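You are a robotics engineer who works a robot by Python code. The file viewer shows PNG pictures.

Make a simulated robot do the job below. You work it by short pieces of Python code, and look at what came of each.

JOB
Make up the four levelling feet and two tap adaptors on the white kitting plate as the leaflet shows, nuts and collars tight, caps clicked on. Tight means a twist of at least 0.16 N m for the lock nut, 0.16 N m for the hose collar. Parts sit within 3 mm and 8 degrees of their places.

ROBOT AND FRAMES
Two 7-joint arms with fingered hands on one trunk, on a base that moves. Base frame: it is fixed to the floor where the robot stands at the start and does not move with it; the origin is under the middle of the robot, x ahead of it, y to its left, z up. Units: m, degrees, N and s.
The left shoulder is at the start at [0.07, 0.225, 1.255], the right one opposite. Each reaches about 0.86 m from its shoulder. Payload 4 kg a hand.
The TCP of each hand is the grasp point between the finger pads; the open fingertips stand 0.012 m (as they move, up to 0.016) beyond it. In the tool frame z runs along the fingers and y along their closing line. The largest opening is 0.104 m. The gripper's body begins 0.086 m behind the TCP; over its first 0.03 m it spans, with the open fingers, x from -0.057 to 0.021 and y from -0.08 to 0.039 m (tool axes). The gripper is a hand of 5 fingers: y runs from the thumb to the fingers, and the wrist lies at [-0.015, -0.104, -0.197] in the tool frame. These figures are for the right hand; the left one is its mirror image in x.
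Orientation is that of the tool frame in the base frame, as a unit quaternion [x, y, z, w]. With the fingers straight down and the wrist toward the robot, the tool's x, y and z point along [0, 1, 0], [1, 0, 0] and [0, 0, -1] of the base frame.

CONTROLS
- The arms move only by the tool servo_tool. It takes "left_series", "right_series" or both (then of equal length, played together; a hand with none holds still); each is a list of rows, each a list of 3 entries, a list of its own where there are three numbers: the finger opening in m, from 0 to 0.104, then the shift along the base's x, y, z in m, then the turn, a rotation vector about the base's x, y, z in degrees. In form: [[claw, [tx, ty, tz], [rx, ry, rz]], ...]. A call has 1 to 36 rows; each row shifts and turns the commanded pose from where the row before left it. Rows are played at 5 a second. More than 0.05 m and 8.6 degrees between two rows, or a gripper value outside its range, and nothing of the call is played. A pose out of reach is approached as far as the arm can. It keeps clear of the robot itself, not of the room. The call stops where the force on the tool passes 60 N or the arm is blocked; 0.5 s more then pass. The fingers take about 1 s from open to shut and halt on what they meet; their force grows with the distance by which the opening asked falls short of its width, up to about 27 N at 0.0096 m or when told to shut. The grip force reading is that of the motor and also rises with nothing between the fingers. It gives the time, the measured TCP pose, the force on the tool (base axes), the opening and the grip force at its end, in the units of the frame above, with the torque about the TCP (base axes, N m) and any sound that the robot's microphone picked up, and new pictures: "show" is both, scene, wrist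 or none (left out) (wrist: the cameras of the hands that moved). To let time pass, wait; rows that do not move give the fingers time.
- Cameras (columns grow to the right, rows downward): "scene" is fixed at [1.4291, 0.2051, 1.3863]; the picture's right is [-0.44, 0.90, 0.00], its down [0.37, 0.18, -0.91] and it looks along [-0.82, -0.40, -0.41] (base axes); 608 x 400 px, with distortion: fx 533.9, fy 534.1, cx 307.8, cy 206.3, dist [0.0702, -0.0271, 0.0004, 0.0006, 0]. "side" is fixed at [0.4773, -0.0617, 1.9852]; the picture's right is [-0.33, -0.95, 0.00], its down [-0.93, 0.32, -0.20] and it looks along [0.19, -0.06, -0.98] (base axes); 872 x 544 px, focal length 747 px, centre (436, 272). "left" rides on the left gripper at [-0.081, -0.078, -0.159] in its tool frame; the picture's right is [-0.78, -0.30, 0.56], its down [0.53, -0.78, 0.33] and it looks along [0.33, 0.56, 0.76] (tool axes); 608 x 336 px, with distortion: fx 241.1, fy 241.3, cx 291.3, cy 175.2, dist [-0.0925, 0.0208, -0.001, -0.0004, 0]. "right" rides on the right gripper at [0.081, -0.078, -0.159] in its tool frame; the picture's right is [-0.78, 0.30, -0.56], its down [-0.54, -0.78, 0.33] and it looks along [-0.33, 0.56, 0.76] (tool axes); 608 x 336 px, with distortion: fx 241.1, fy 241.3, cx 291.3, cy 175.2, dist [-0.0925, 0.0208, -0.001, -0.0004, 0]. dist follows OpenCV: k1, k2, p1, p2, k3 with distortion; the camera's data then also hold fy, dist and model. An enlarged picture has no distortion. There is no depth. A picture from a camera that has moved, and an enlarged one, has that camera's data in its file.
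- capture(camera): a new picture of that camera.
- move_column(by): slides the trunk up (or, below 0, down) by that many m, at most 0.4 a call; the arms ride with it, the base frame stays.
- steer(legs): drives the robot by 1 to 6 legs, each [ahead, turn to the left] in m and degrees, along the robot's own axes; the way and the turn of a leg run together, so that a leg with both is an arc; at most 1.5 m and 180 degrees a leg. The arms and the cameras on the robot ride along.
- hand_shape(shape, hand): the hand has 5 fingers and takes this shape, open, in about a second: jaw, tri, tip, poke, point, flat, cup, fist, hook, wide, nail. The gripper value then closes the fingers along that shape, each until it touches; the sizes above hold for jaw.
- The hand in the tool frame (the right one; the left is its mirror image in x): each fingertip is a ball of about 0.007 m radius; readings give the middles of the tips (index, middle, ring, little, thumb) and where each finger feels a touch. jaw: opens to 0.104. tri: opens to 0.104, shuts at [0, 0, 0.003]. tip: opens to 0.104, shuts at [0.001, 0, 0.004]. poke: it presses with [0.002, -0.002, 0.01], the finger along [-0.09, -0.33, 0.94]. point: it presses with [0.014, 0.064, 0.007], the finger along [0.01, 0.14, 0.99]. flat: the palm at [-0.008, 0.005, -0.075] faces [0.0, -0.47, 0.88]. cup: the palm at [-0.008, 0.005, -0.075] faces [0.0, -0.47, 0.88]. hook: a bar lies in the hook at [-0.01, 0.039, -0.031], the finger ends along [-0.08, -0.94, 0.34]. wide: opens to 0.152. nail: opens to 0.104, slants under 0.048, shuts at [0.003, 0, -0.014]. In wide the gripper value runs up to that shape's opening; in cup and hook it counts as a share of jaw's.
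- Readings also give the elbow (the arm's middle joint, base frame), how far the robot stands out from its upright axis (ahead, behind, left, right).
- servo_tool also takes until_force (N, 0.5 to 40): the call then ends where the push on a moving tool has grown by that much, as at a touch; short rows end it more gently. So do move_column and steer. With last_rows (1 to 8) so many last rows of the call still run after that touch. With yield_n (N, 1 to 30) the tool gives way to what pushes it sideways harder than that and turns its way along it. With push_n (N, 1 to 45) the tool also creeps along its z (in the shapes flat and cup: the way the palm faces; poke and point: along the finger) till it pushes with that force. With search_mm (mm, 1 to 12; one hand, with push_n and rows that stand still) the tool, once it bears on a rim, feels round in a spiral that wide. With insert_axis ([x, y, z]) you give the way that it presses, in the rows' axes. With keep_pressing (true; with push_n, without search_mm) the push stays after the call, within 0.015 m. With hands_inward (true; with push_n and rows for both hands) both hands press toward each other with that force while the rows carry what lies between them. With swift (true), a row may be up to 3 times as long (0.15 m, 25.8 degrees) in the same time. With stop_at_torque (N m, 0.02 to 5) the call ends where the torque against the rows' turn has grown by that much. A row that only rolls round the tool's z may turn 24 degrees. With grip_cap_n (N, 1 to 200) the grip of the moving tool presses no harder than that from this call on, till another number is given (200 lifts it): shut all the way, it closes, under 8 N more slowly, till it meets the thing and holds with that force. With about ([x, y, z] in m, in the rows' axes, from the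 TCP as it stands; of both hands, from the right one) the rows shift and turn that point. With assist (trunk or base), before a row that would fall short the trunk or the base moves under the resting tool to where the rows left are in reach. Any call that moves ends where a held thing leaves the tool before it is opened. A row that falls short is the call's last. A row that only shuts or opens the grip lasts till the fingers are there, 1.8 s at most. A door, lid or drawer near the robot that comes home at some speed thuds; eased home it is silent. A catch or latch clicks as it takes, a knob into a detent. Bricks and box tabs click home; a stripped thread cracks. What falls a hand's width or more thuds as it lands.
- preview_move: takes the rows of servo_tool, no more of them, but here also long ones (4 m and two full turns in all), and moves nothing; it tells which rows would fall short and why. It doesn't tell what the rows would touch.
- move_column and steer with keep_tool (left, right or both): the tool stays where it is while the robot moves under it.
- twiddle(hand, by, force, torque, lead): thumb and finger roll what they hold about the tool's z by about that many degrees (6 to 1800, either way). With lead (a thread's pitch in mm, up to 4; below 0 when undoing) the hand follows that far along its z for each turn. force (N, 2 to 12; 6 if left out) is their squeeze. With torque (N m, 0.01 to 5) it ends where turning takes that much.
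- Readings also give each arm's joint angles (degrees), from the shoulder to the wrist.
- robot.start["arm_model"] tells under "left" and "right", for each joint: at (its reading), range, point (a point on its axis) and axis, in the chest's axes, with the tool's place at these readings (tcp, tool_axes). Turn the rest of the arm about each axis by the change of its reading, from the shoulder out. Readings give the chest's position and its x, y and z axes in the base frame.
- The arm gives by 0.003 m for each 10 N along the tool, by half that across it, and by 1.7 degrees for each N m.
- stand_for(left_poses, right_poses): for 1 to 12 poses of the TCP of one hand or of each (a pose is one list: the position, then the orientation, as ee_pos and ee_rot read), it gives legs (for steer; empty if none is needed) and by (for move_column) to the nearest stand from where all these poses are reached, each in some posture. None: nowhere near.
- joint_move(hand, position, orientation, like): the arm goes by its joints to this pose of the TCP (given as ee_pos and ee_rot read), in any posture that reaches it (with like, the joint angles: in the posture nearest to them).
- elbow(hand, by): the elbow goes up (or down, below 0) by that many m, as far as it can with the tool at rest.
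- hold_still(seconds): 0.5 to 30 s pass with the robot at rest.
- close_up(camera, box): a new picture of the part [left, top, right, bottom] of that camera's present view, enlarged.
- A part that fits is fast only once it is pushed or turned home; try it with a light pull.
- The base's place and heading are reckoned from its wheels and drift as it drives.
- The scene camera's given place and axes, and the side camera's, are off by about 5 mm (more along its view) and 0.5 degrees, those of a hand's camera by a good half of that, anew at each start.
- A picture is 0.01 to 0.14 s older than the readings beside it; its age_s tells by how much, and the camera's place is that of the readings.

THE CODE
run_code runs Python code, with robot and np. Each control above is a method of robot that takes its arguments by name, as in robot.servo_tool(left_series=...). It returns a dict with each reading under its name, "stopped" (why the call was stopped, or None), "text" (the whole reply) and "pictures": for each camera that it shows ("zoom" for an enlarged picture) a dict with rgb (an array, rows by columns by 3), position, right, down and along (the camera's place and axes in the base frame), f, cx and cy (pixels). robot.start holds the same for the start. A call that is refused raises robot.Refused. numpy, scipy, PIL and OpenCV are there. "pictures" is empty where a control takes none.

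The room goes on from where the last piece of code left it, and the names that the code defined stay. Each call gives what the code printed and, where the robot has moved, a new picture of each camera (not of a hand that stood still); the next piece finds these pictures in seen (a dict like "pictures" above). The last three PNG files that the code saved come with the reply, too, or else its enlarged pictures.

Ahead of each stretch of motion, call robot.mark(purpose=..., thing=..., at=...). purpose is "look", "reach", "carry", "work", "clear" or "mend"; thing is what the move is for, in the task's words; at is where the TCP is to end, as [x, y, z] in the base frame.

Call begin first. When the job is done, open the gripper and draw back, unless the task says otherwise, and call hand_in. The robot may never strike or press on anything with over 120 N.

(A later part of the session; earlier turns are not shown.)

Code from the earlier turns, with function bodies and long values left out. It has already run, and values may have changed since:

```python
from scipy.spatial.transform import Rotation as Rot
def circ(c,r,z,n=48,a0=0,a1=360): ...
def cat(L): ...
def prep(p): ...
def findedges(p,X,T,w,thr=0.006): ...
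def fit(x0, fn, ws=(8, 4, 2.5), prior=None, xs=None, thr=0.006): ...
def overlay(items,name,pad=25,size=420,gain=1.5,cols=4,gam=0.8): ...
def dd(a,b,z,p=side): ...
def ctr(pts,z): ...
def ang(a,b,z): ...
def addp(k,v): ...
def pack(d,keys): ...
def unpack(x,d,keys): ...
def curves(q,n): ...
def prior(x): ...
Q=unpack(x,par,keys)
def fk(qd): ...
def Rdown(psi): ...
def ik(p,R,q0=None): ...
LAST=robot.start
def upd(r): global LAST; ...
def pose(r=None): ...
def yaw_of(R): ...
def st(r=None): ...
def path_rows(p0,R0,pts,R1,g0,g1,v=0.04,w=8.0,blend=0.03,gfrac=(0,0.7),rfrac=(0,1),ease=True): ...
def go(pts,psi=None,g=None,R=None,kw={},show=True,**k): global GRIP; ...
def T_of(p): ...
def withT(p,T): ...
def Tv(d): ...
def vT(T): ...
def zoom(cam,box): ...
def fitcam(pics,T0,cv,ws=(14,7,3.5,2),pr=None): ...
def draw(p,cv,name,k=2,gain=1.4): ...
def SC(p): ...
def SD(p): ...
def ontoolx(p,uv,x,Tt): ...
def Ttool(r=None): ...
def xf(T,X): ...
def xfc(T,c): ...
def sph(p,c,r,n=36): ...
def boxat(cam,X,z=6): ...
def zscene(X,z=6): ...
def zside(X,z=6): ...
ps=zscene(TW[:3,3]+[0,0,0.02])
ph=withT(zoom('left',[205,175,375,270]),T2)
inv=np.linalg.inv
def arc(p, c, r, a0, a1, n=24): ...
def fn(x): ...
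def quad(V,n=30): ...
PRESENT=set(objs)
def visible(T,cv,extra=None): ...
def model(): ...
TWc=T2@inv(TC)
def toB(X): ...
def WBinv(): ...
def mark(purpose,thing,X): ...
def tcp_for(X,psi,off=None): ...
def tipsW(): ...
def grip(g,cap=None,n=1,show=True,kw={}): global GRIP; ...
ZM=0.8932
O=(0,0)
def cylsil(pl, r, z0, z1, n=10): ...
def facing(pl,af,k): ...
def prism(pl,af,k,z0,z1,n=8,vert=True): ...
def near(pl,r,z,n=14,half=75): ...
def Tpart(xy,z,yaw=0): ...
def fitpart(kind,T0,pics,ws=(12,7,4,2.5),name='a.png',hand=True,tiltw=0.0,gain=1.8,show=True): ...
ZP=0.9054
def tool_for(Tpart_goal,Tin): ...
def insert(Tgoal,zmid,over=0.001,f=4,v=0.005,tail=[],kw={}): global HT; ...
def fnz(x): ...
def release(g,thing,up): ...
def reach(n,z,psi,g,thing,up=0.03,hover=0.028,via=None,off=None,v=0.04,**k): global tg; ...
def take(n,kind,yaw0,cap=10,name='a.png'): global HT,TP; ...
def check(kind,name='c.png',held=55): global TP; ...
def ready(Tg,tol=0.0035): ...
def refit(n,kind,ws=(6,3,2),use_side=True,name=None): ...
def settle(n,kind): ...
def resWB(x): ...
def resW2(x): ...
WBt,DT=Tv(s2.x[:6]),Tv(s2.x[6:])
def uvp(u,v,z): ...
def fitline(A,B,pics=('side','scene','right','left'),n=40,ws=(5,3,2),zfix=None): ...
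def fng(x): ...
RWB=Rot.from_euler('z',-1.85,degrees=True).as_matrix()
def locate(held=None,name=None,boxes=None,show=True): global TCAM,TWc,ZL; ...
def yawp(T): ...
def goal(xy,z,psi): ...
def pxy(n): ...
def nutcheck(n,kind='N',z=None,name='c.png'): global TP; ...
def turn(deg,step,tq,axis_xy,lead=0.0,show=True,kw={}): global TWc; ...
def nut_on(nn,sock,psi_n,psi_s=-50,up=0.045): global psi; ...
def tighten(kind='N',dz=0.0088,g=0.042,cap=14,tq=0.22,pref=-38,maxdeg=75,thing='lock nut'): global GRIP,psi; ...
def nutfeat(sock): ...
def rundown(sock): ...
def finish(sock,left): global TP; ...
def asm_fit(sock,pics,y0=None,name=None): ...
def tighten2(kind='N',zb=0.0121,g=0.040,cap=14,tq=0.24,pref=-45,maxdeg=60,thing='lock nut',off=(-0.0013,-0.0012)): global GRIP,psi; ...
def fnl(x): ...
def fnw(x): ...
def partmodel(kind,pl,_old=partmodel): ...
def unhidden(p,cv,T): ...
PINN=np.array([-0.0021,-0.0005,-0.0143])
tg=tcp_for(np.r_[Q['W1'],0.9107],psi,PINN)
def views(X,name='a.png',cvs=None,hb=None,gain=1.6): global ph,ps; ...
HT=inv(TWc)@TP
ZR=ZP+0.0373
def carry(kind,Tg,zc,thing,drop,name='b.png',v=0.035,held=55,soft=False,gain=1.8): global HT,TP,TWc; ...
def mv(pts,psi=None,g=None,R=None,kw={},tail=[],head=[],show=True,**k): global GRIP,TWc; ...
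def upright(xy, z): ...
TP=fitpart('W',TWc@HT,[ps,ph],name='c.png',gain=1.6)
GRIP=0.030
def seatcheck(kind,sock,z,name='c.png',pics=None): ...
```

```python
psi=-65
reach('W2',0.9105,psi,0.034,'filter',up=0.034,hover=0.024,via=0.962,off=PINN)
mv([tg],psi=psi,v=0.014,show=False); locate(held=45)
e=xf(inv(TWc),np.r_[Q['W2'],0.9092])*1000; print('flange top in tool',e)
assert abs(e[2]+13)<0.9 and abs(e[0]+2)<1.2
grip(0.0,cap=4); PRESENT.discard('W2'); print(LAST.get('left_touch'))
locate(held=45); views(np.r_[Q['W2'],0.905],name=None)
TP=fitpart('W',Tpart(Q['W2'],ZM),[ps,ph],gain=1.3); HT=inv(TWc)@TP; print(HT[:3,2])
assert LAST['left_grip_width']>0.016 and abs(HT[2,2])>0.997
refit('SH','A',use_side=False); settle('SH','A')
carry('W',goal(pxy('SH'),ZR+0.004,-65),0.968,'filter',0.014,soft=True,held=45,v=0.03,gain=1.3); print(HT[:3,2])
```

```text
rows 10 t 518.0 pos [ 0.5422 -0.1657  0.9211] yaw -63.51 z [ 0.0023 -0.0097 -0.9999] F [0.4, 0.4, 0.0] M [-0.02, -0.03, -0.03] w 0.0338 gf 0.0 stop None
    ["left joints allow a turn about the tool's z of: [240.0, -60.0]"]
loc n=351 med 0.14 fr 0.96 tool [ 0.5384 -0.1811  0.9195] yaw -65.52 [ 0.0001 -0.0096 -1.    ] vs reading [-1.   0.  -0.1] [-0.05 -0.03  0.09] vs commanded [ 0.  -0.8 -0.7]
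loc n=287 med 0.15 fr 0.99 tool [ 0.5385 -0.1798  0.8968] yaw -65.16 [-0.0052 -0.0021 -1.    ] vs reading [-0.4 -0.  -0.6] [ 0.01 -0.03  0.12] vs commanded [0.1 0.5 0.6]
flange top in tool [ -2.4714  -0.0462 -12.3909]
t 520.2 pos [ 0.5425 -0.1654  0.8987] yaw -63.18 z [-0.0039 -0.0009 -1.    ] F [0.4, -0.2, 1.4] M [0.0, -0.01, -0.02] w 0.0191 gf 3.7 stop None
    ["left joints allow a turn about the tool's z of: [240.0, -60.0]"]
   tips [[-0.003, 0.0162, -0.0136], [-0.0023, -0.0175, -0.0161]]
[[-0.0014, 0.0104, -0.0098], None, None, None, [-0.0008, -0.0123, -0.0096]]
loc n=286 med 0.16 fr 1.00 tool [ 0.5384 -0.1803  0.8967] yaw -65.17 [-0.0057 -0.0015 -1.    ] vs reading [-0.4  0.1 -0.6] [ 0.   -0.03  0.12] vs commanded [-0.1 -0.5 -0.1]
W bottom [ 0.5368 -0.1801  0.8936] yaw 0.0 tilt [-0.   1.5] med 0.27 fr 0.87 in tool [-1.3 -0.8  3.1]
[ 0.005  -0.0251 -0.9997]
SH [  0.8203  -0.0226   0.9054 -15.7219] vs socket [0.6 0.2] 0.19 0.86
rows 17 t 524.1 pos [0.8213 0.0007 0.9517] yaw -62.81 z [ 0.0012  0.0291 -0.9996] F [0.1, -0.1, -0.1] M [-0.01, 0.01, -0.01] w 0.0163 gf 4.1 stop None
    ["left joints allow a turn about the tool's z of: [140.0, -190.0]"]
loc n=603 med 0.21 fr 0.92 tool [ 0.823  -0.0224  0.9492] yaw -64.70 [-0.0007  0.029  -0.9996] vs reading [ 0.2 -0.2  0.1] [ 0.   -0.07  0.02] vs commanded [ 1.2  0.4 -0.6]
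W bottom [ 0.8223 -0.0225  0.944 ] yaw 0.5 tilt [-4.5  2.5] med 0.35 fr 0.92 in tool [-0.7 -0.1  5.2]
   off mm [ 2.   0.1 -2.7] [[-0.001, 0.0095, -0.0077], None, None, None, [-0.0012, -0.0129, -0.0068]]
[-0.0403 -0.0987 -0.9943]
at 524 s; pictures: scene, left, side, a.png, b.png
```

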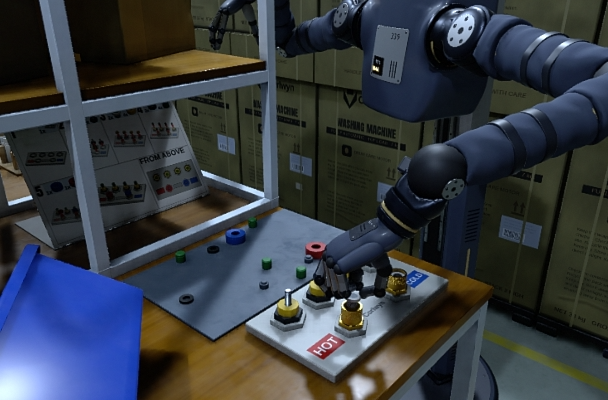

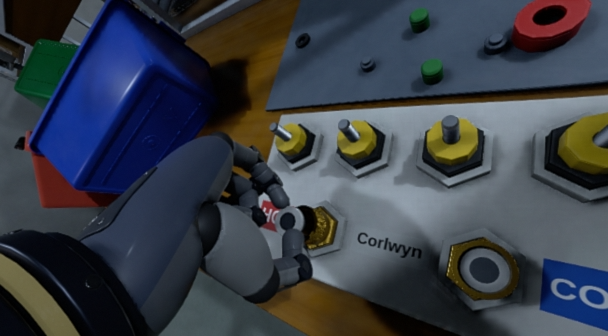

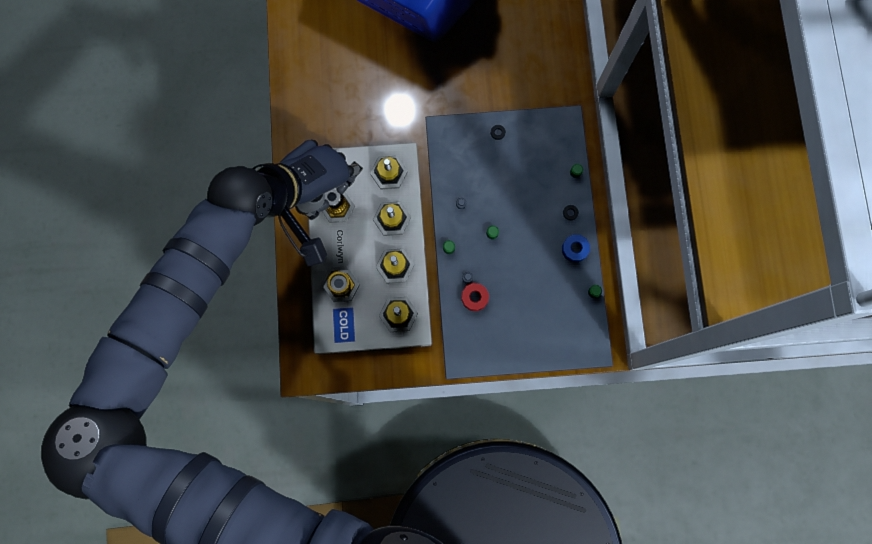

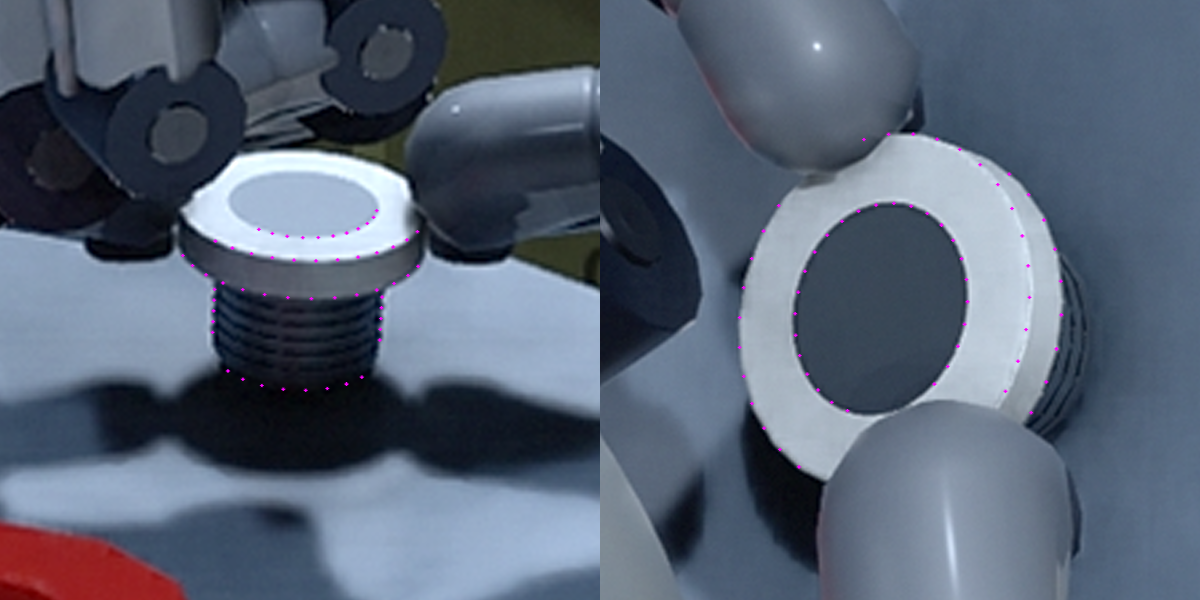

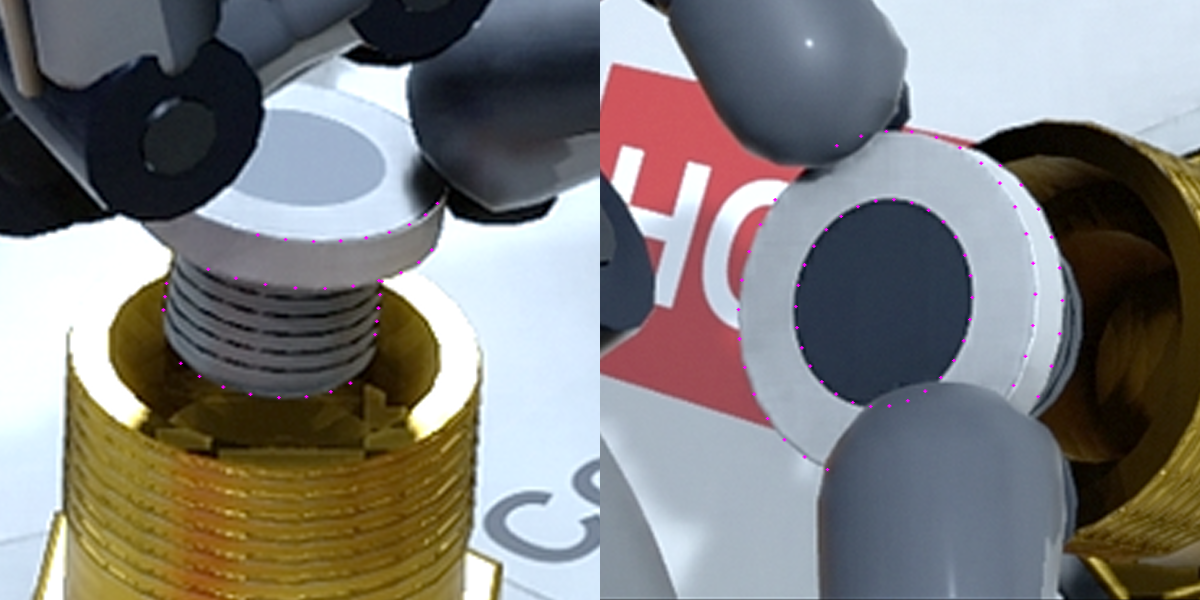

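```python
G=tool_for(upright(pxy('SH'),0.9375),HT)
mv([G[:3,3]],R=G[:3,:3],v=0.003,w=3,ease=False)
locate(held=45); views(np.r_[pxy('SH'),ZR+0.004],name=None); TP=fitpart('W',TWc@HT,[ps,ph],name='b.png',gain=1.3)
print('flange centre off',((xf(TP,[0,0,.014])-np.r_[pxy('SH'),ZR])*1000).round(1),LAST.get('left_touch'))
assert abs(TP[2,2])>np.cos(np.radians(3))
insert(upright(pxy('SH'),ZR-0.0128),0.935,over=0.0003,f=2,v=0.003)
locate(held=45); views(np.r_[pxy('SH'),ZR],name=None); TP=fitpart('W',TWc@HT,[ps,ph],name='c.png',gain=1.3)
print('flange centre off',((xf(TP,[0,0,.014])-np.r_[pxy('SH'),ZR])*1000).round(1),LAST.get('left_touch'))
```

```text
rows 3 t 525.2 pos [ 0.8196 -0.0004  0.9452] yaw -62.90 z [-0.0803  0.0689 -0.9944] F [-1.0, 0.2, -0.6] M [0.0, 0.0, 0.01] w 0.0163 gf 4.3 stop None
    ["left joints allow a turn about the tool's z of: [130.0, -200.0]"]
loc n=620 med 0.30 fr 0.92 tool [ 0.8219 -0.0232  0.9429] yaw -64.85 [-0.0773  0.072  -0.9944] vs reading [ 0.8 -0.3  0.9] [0.03 0.06 0.03] vs commanded [ 0.4 -0.4  0.2]
W bottom [ 0.8207 -0.0231  0.9377] yaw 0.5 tilt [-0.   0.3] med 0.35 fr 0.87 in tool [-0.8 -0.1  5.2]
flange centre off [ 0.4 -0.4  9. ] [[-0.0008, 0.0093, -0.0076], None, None, None, [-0.0009, -0.0129, -0.0072]]
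rows 3 t 526.6 pos [0.819  0.0019 0.9371] yaw -63.02 z [-0.0808  0.0709 -0.9942] F [0.0, 0.0, -0.3] M [-0.02, 0.0, 0.0] w 0.0164 gf 3.8 stop stopped in row 3 (left hand): the force on the tool changed by as much as was asked; the commanded pose now lies on the row's line, as far along as the tool got
    ["left joints allow a turn about the tool's z of: [130.0, -200.0]", "stopped in row 3 (left hand): the force on the tool changed by as much as was asked; the commanded pose now lies on the row's line, as far along as the tool got"]
loc n=593 med 0.26 fr 0.92 tool [ 0.8213 -0.0222  0.9363] yaw -64.94 [-0.0813  0.0743 -0.9939] vs reading [ 0.8 -0.6  0.3] [-0.02 -0.01  0.04] vs commanded [ 0.2 -0.2  0.5]
W bottom [ 0.8211 -0.0218  0.931 ] yaw 0.4 tilt [-3.7 -0.2] med 0.34 fr 0.86 in tool [0.2 0.1 5.4]
flange centre off [-0.1  0.8  2.2] [[-0.0006, 0.0094, -0.0082], None, None, None, [-0.0008, -0.0135, -0.0071]]
at 527 s; pictures: scene, left, side, b.png, c.png
```

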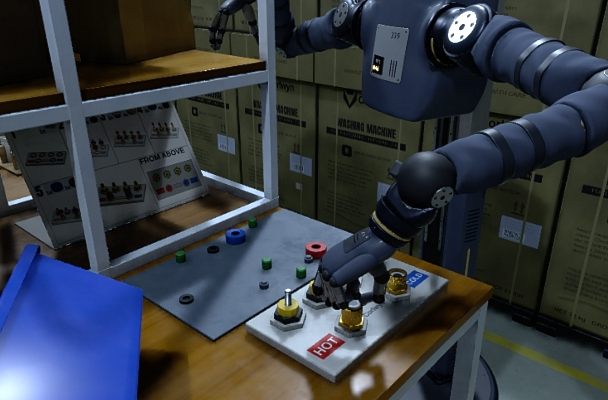

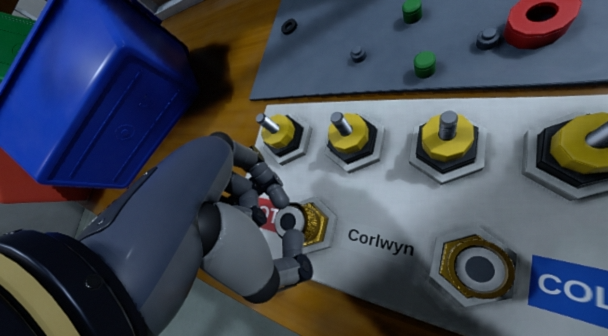

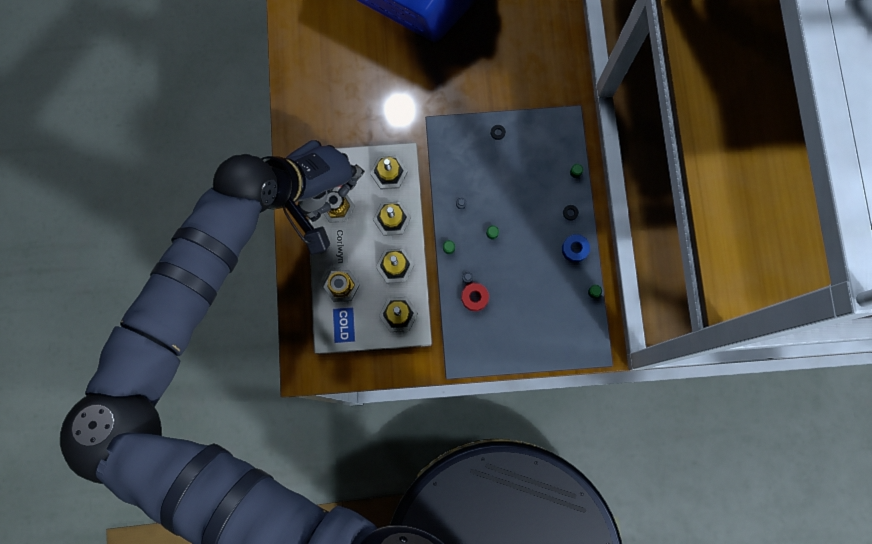

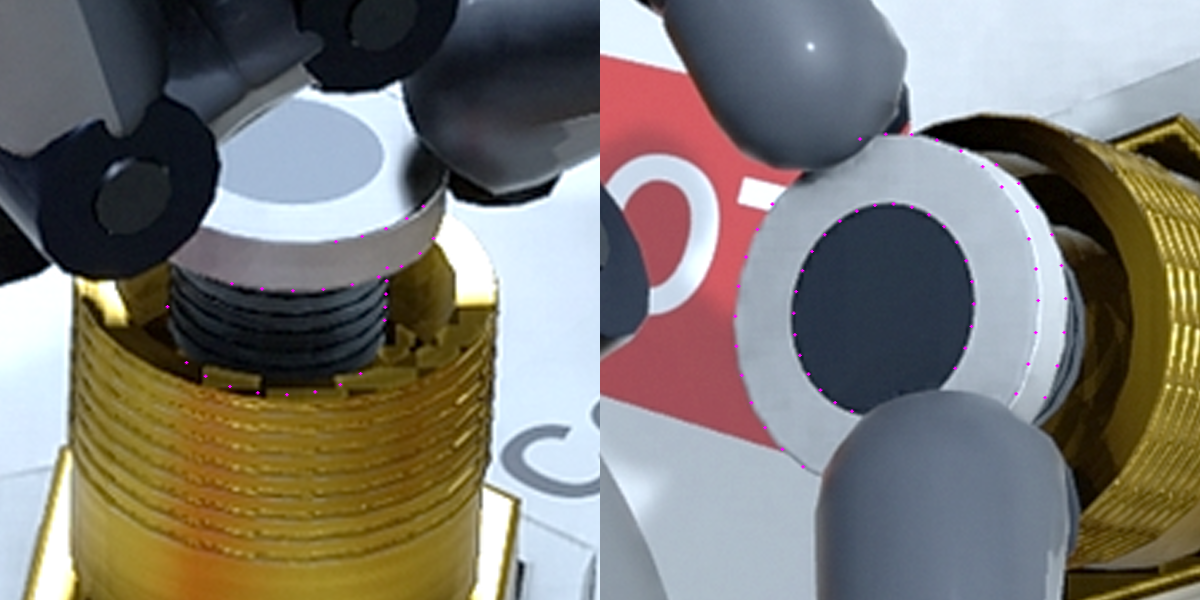

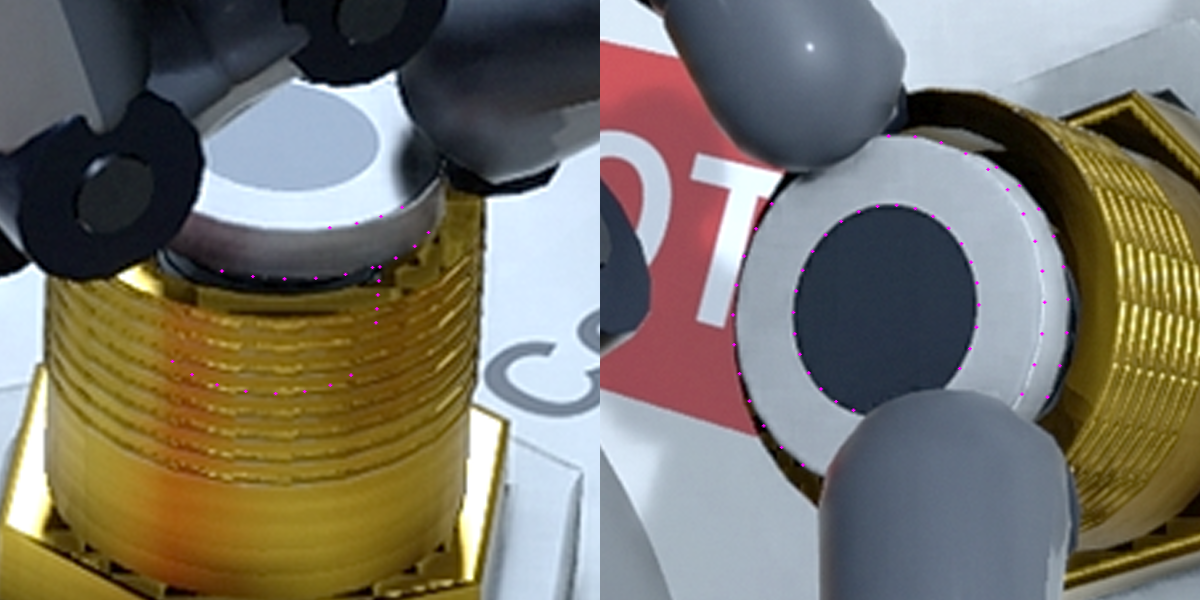

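```python
mv([TWc[:3,3]+[0.0001,-0.0008,0]],v=0.003)
mark('clear','filter',TWc[:3,3]+[0,0,0.012])
grip(0.030)
locate(held=45); views(np.r_[pxy('SH'),ZR],name=None)
seatcheck('W','SH',ZR-0.0092-0.012,pics=[ps,ph,zside(np.r_[pxy('SH'),ZR])]);
```

```text
rows 1 t 526.8 pos [0.8191 0.0018 0.9371] yaw -63.02 z [-0.0817  0.0748 -0.9939] F [0.9, -0.4, 0.6] M [-0.01, 0.03, 0.03] w 0.0164 gf 4.0 stop None
    ["left joints allow a turn about the tool's z of: [130.0, -200.0]"]
t 528.1 pos [0.8195 0.0016 0.9369] yaw -63.02 z [-0.0817  0.0748 -0.9939] F [0.8, -0.4, -0.1] M [-0.01, 0.01, 0.0] w 0.0297 gf 0.0 stop None
    ["left joints allow a turn about the tool's z of: [130.0, -200.0]"]
   tips [[-0.0026, 0.0227, -0.0135], [-0.0022, -0.023, -0.0151]]
loc n=590 med 0.27 fr 0.92 tool [ 0.8218 -0.0225  0.9361] yaw -64.93 [-0.0817  0.0749 -0.9938] vs reading [ 0.8 -0.6  0.3] [-0.09 -0.03  0.05] vs commanded [ 0.4  0.5 -0.2]
W SH off mm [-0.4 -0.1 -0.1] tilt [-0.5  0.2] 0.12 0.96
at 528 s; pictures: scene, left, side, c.png
```

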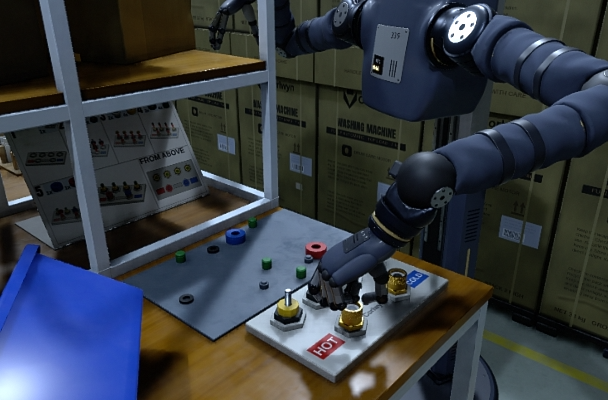

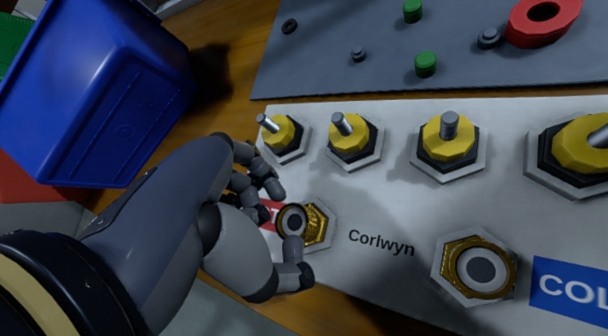

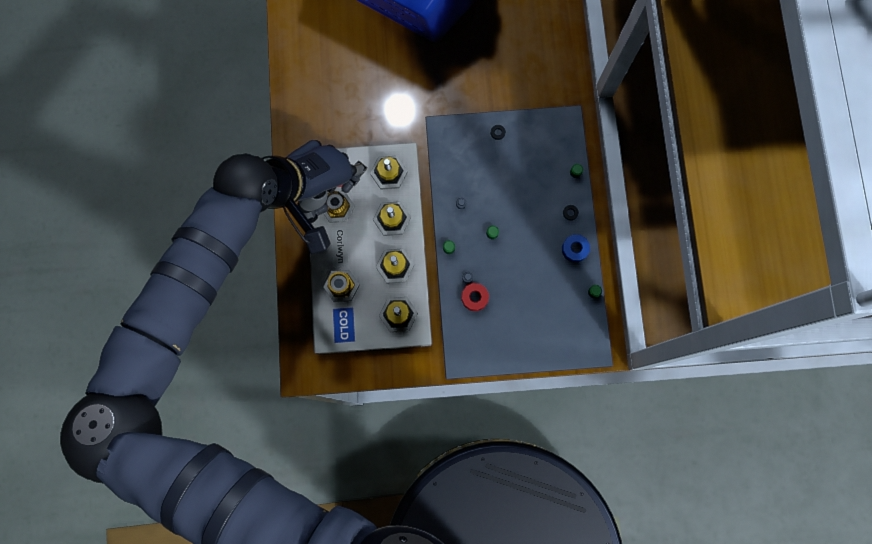

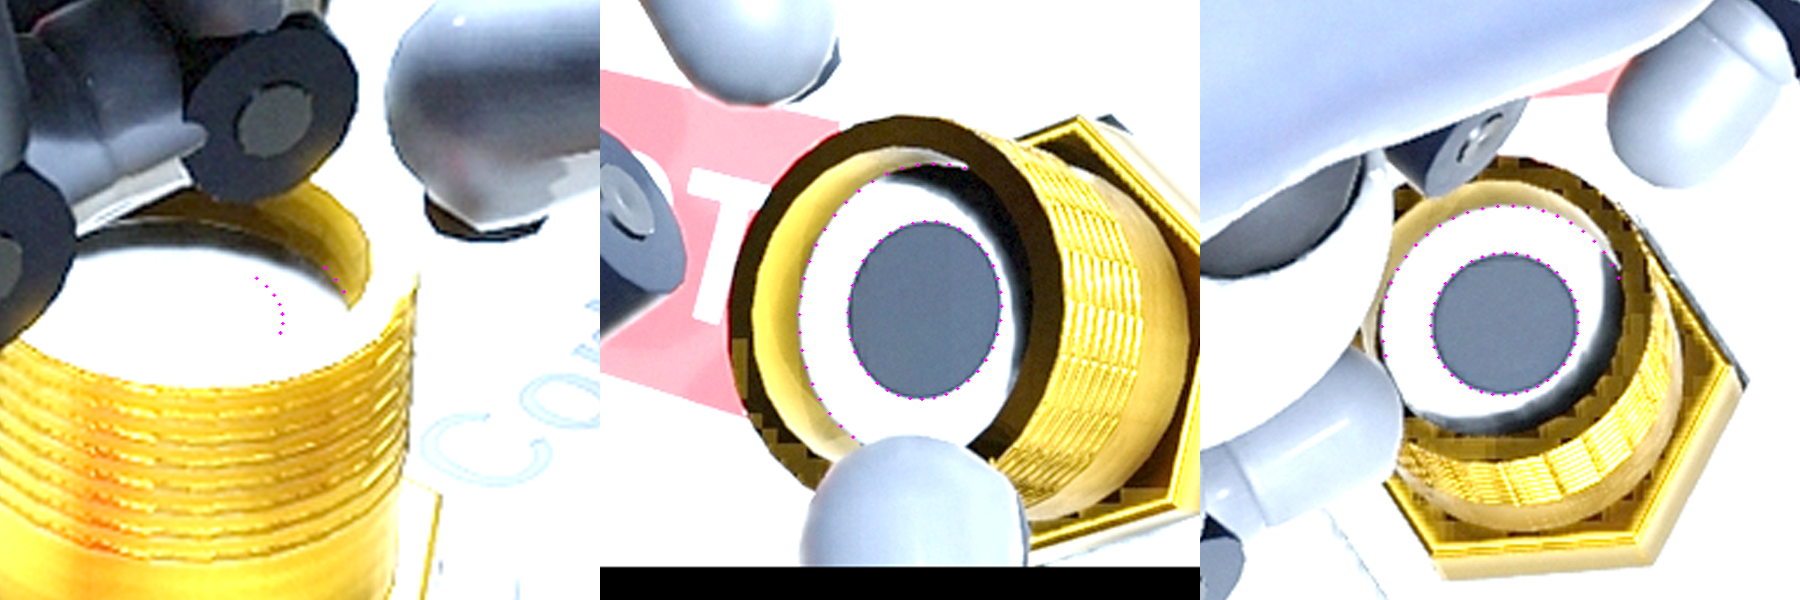

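```python
psi=-62
WOFF=np.array([-0.0018,-0.0006,-0.0108])   # washer top in the tool frame
reach('R1',0.8981,psi,0.034,'washer',up=0.034,hover=0.02,via=0.955,off=WOFF)
mv([tg],psi=psi,v=0.008,kw=dict(until_force=2)); locate(held=45)
e=xf(inv(TWc),np.r_[Q['R1'],0.8981])*1000; print('washer top in tool',e,LAST['left_fingertips'],LAST.get('left_touch'))
views(np.r_[Q['R1'],0.9],gain=2.2)
```

```text
rows 10 t 530.6 pos [ 0.8651 -0.2672  0.9095] yaw -59.87 z [ 0.0048  0.0054 -1.    ] F [-0.2, -0.3, 0.4] M [0.02, -0.01, -0.01] w 0.0332 gf 0.2 stop None
    ["left joints allow a turn about the tool's z of: [40.0, -120.0]"]
loc n=173 med 0.19 fr 0.96 tool [ 0.8595 -0.2926  0.9077] yaw -61.82 [ 0.0013  0.0036 -1.    ] vs reading [ 0.5  0.7 -0.6] [-0.01 -0.03  0.09] vs commanded [0.7 0.2 0.4]
rows 4 t 532.7 pos [ 0.8634 -0.269   0.89  ] yaw -59.87 z [ 0.0033  0.003  -1.    ] F [0.3, -0.7, 1.0] M [-0.04, 0.03, 0.04] w 0.0332 gf 0.1 stop None
    ["left joints allow a turn about the tool's z of: [40.0, -110.0]"]
loc n=118 med 0.08 fr 0.97 tool [ 0.8582 -0.2939  0.8871] yaw -61.83 [ 0.0008  0.0032 -1.    ] vs reading [-0.2  0.2  0.2] [ 0.02 -0.04  0.03] vs commanded [ 1.2 -0.2 -1. ]
washer top in tool [ -0.6572  -1.3332 -10.9705] [[-0.0026, 0.0239, -0.0135], [0.0083, -0.0035, -0.0475], [0.025, -0.0077, -0.0547], [0.0361, -0.0088, -0.0618], [-0.0017, -0.0249, -0.0147]] None
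at 533 s; pictures: scene, left, side, a.png
```

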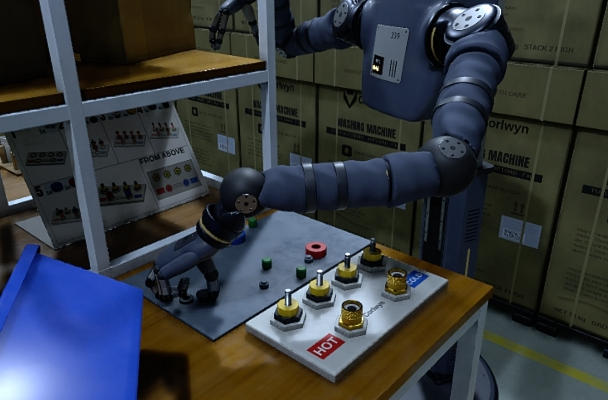

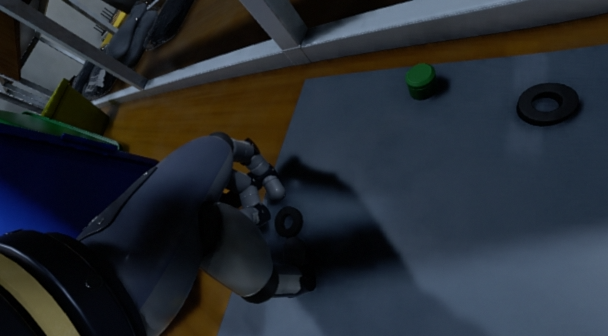

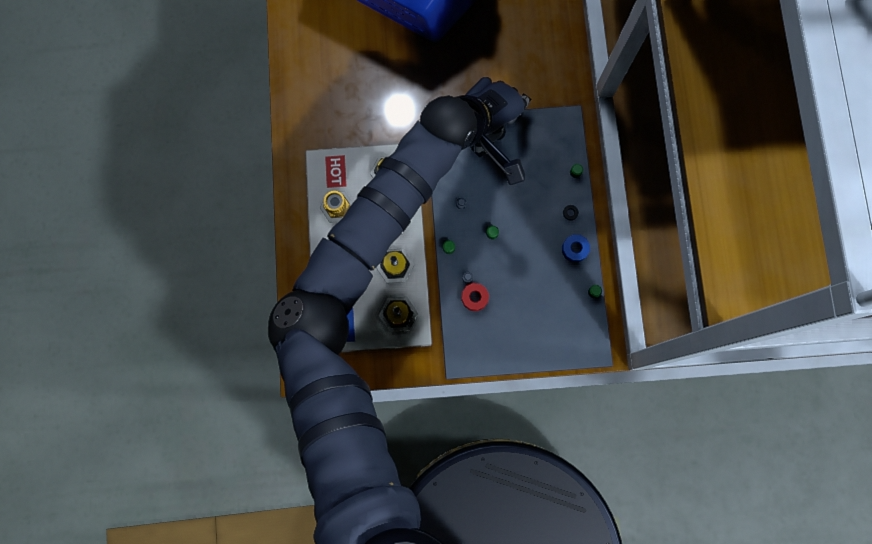

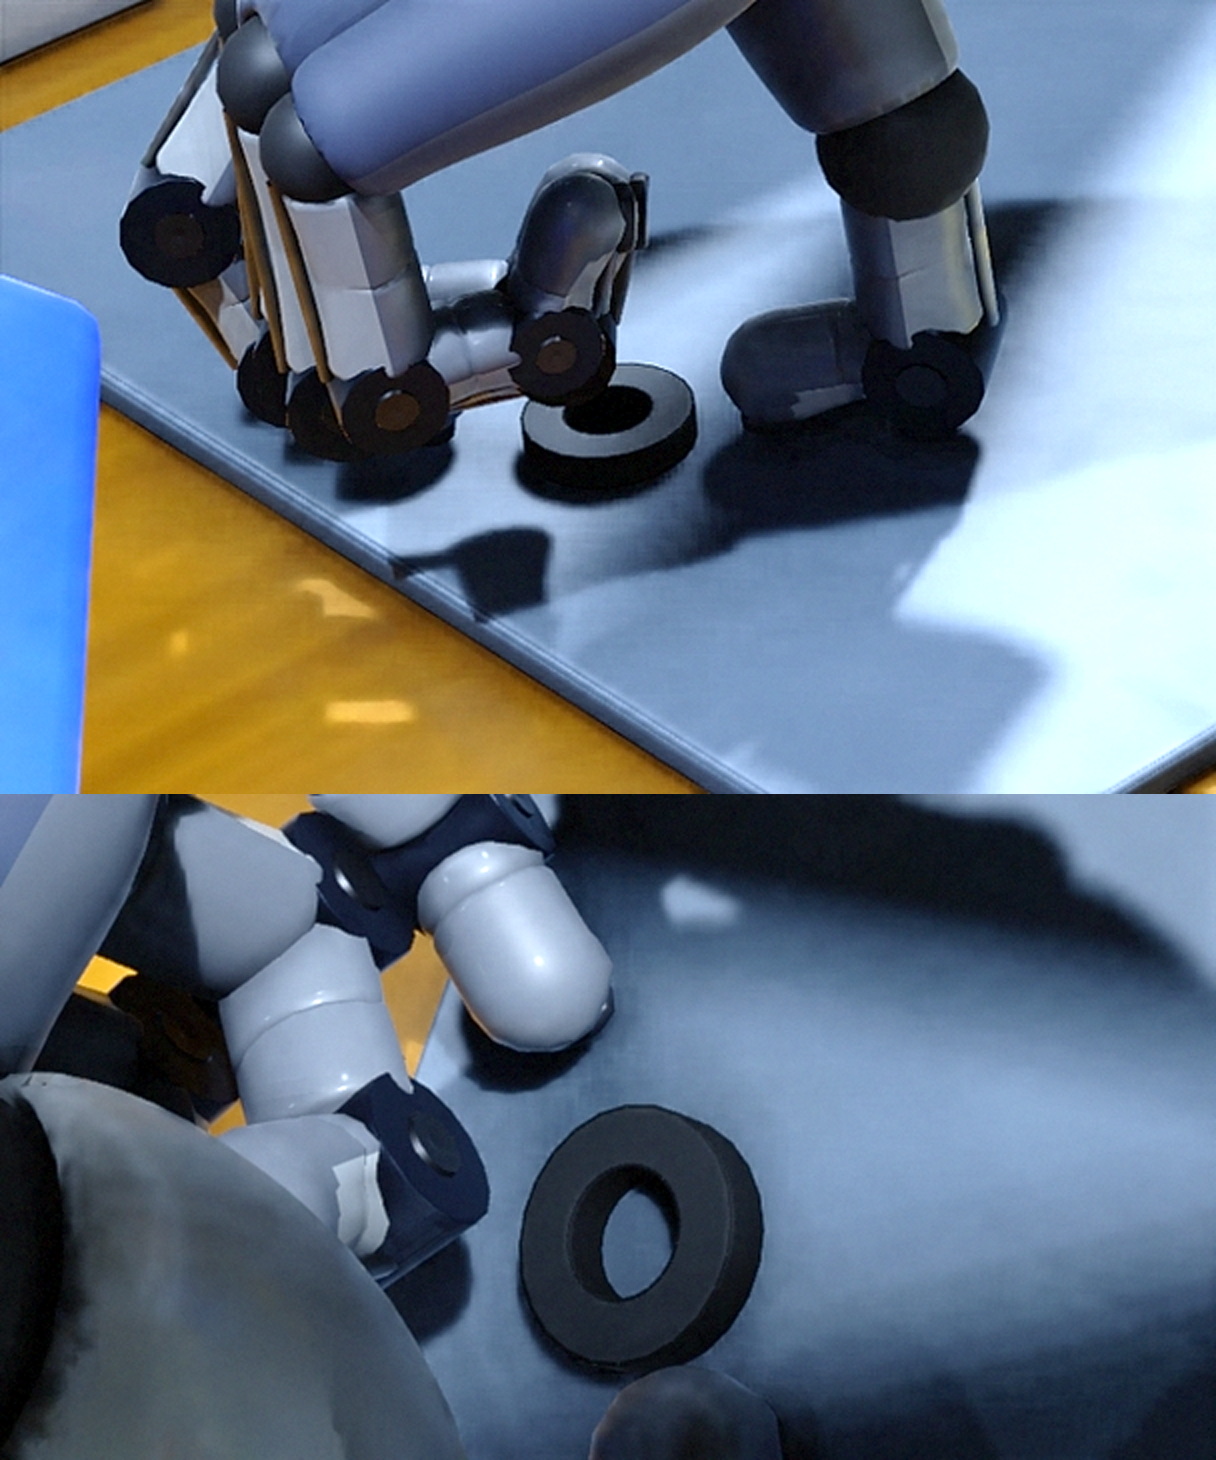

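```python
grip(0.0,cap=4); PRESENT.discard('R1'); print(LAST.get('left_touch'))
locate(held=45); views(np.r_[Q['R1'],0.9],name=None)
TP=fitpart('R',Tpart(Q['R1'],ZM),[ps,ph],gain=2.5); HT=inv(TWc)@TP; print(HT[:3,2])
```

```text
t 534.2 pos [ 0.8649 -0.2684  0.8899] yaw -59.87 z [ 0.0033  0.003  -1.    ] F [-0.5, 1.3, 2.3] M [0.02, 0.0, -0.03] w 0.0159 gf 4.1 stop None
    ["left joints allow a turn about the tool's z of: [40.0, -110.0]"]
   tips [[-0.003, 0.0155, -0.0132], [-0.0032, -0.0183, -0.0153]]
[[-0.0006, 0.0097, -0.0077], None, None, None, [-0.0032, -0.0119, -0.0088]]
loc n=118 med 0.18 fr 0.97 tool [ 0.8587 -0.2934  0.8878] yaw -61.83 [ 0.001   0.0023 -1.    ] vs reading [ 0.5  0.6 -0.4] [ 0.02 -0.03  0.05] vs commanded [0.5 0.5 0.7]
R bottom [ 0.8566 -0.2936  0.8931] yaw 0.0 tilt [-0.2  1.7] med 0.45 fr 0.84 in tool [-2.  -0.9 -5.3]
[ 0.0127 -0.0285 -0.9995]
at 534 s; pictures: scene, left, side, a.png
```

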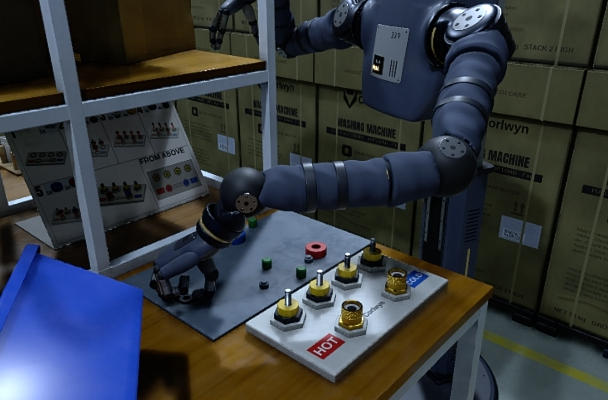

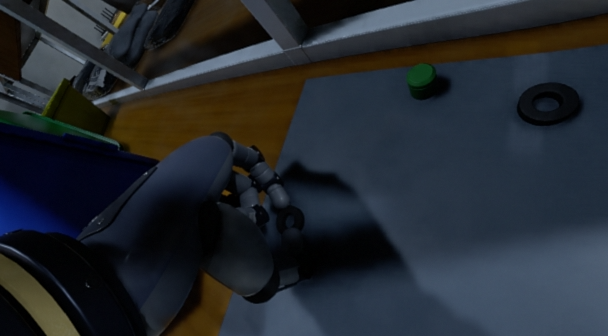

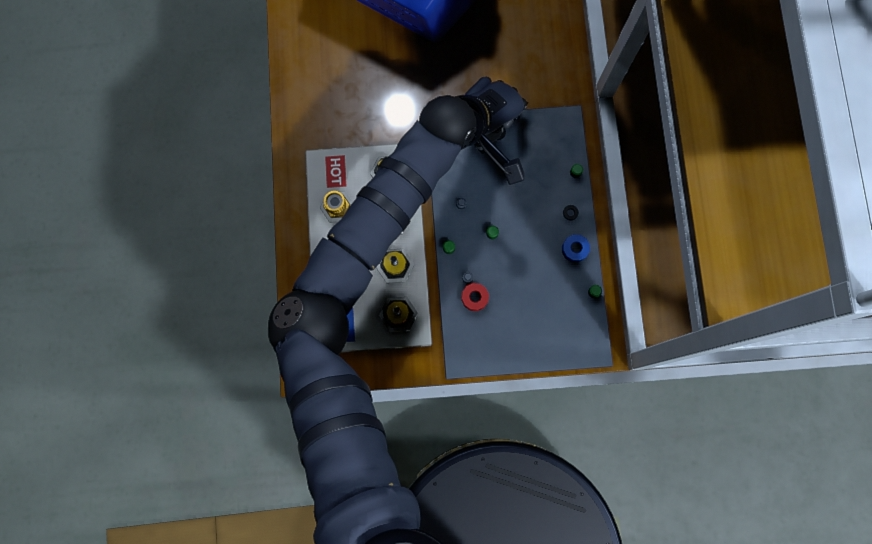

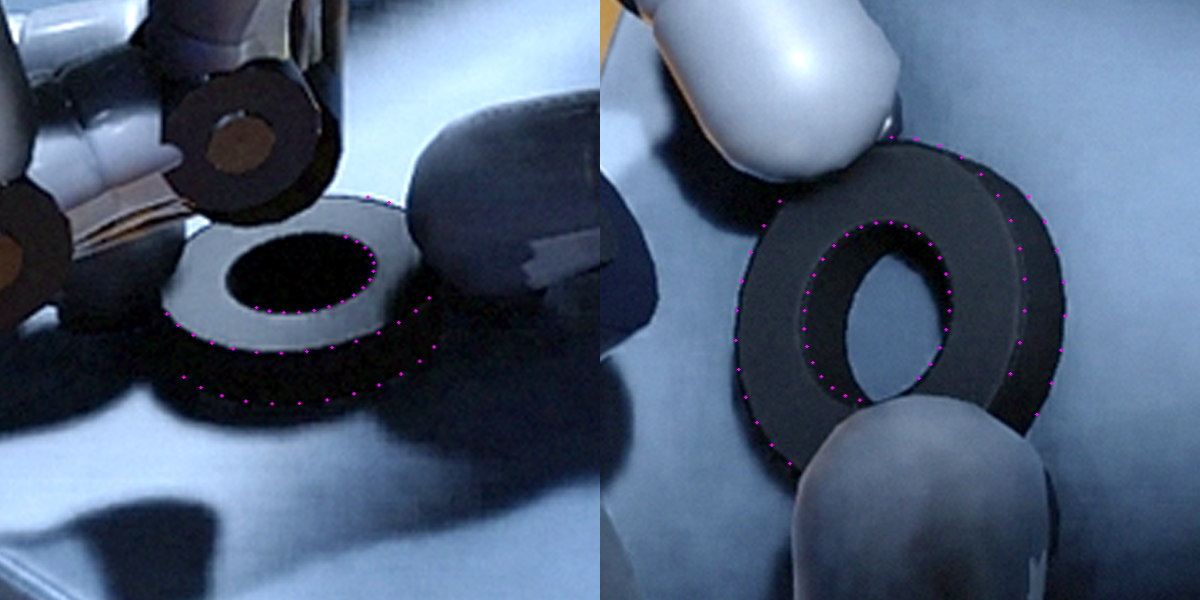

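```python
carry('R',goal(pxy('SH'),ZR+0.005,-72),0.968,'washer',0.007,soft=True,held=45,v=0.03,gain=2.0); print(HT[:3,2],LAST['left_grip_width'])
pt=zside(np.r_[pxy('SH'),ZR]); TP=fitpart('R',TP,[ps,ph,pt],gain=2.0,name='b.png',ws=(6,3,2))
```

```text
rows 15 t 537.6 pos [0.8213 0.0009 0.9415] yaw -70.18 z [ 0.0014  0.0266 -0.9996] F [-0.1, -0.2, -0.3] M [-0.03, 0.05, 0.01] w 0.0155 gf 4.1 stop None
    ["left joints allow a turn about the tool's z of: [130.0, -190.0]"]
loc n=530 med 0.23 fr 0.93 tool [ 0.823  -0.0233  0.9409] yaw -72.13 [ 0.0015  0.028  -0.9996] vs reading [0.6 0.2 0.2] [0.05 0.05 0.06] vs commanded [ 0.5 -0.6 -1.6]
R bottom [ 0.8219 -0.023   0.945 ] yaw -10.3 tilt [-2.8 -1.6] med 0.62 fr 0.76 in tool [-0.9 -0.7 -4.1]
   off mm [ 1.6 -0.4 -2.7] [[0.0002, 0.0098, -0.0072], None, None, None, [-0.0028, -0.0121, -0.0082]]
[-0.0441 -0.0149 -0.9989] 0.0155
R bottom [ 0.822  -0.023   0.9449] yaw -10.4 tilt [-3.1 -2.1] med 0.51 fr 0.78 in tool [-0.9 -0.7 -4. ]
at 538 s; pictures: scene, left, side, b.png
```

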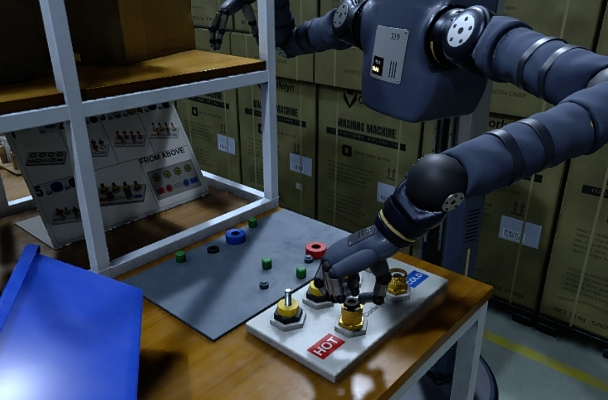

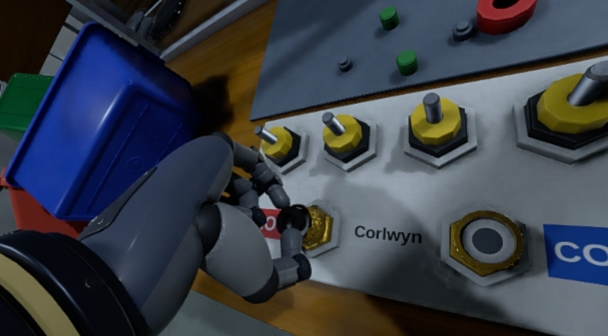

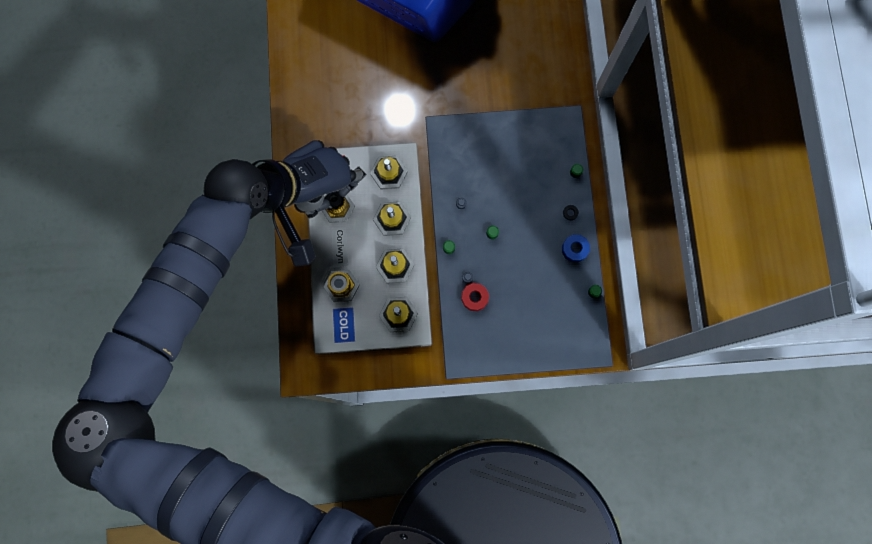

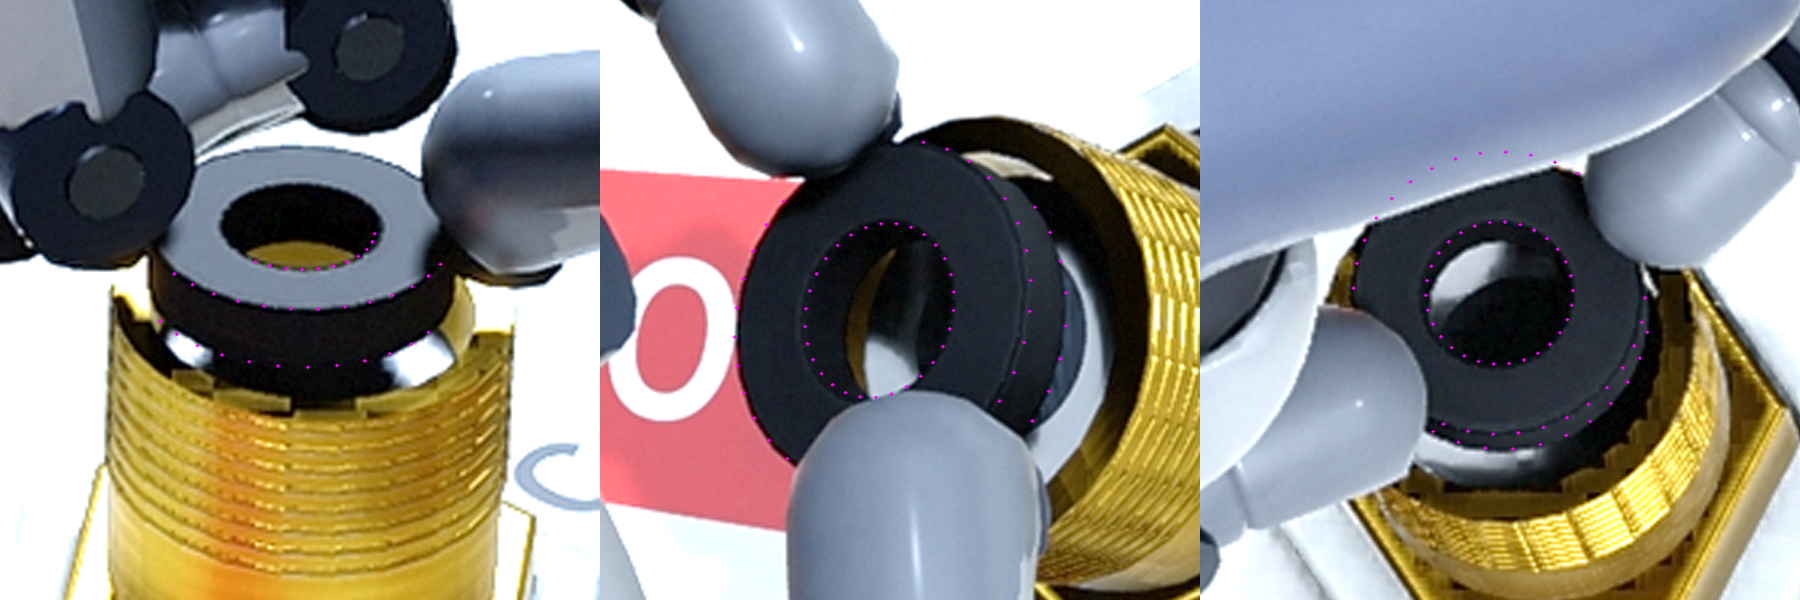

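```python
def wmeas(sock,name):
    global TP,HT
    locate(held=45); views(np.r_[pxy(sock),ZR],name=None); pics=[ps,ph]+([zside(np.r_[pxy(sock),ZR])] if sock=='SH' else [])
    TP=fitpart('R',TWc@HT,pics,gain=2.0,name=name,ws=(8,5,3,2)); HT=inv(TWc)@TP
    e=(TP[:3,3]-np.r_[pxy(sock),ZR])*1000; print('   bottom off rim centre',e.round(1),LAST.get('left_touch')); return e
HT=inv(TWc)@TP
G=tool_for(upright(pxy('SH'),ZR+0.0016),HT)
mv([G[:3,3]],R=G[:3,:3],v=0.0012,w=3,ease=False)
e=wmeas('SH','b.png')
assert np.hypot(*e[:2])<0.9
insert(upright(pxy('SH'),ZR-0.002),ZR+0.0006,over=0.0004,f=2,v=0.0015)
e=wmeas('SH','c.png')
```

```text
rows 2 t 538.9 pos [ 0.8182 -0.0001  0.9423] yaw -70.20 z [-0.0505 -0.0129 -0.9986] F [-0.7, 0.1, 0.6] M [0.0, 0.01, -0.03] w 0.0156 gf 4.2 stop None
    ["left joints allow a turn about the tool's z of: [130.0, -200.0]"]
loc n=578 med 0.25 fr 0.94 tool [ 0.8206 -0.0227  0.9405] yaw -72.16 [-0.0527 -0.0091 -0.9986] vs reading [ 0.6 -0.5 -0. ] [ 0.05  0.05 -0.01] vs commanded [-0.6  0.2  0.3]
R bottom [ 0.8195 -0.0224  0.9449] yaw -10.3 tilt [1.4 0.6] med 0.55 fr 0.80 in tool [-1.2 -0.7 -4.3]
   bottom off rim centre [-0.9  0.2  2.2] [[0.0005, 0.0099, -0.0071], None, None, None, [-0.0035, -0.0119, -0.0074]]
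Traceback (most recent call last):
  File "code70", line 11, in <module>
    assert np.hypot(*e[:2])<0.9
           ^^^^^^^^^^^^^^^^^^^^
AssertionError
at 539 s; pictures: scene, left, side, b.png
```

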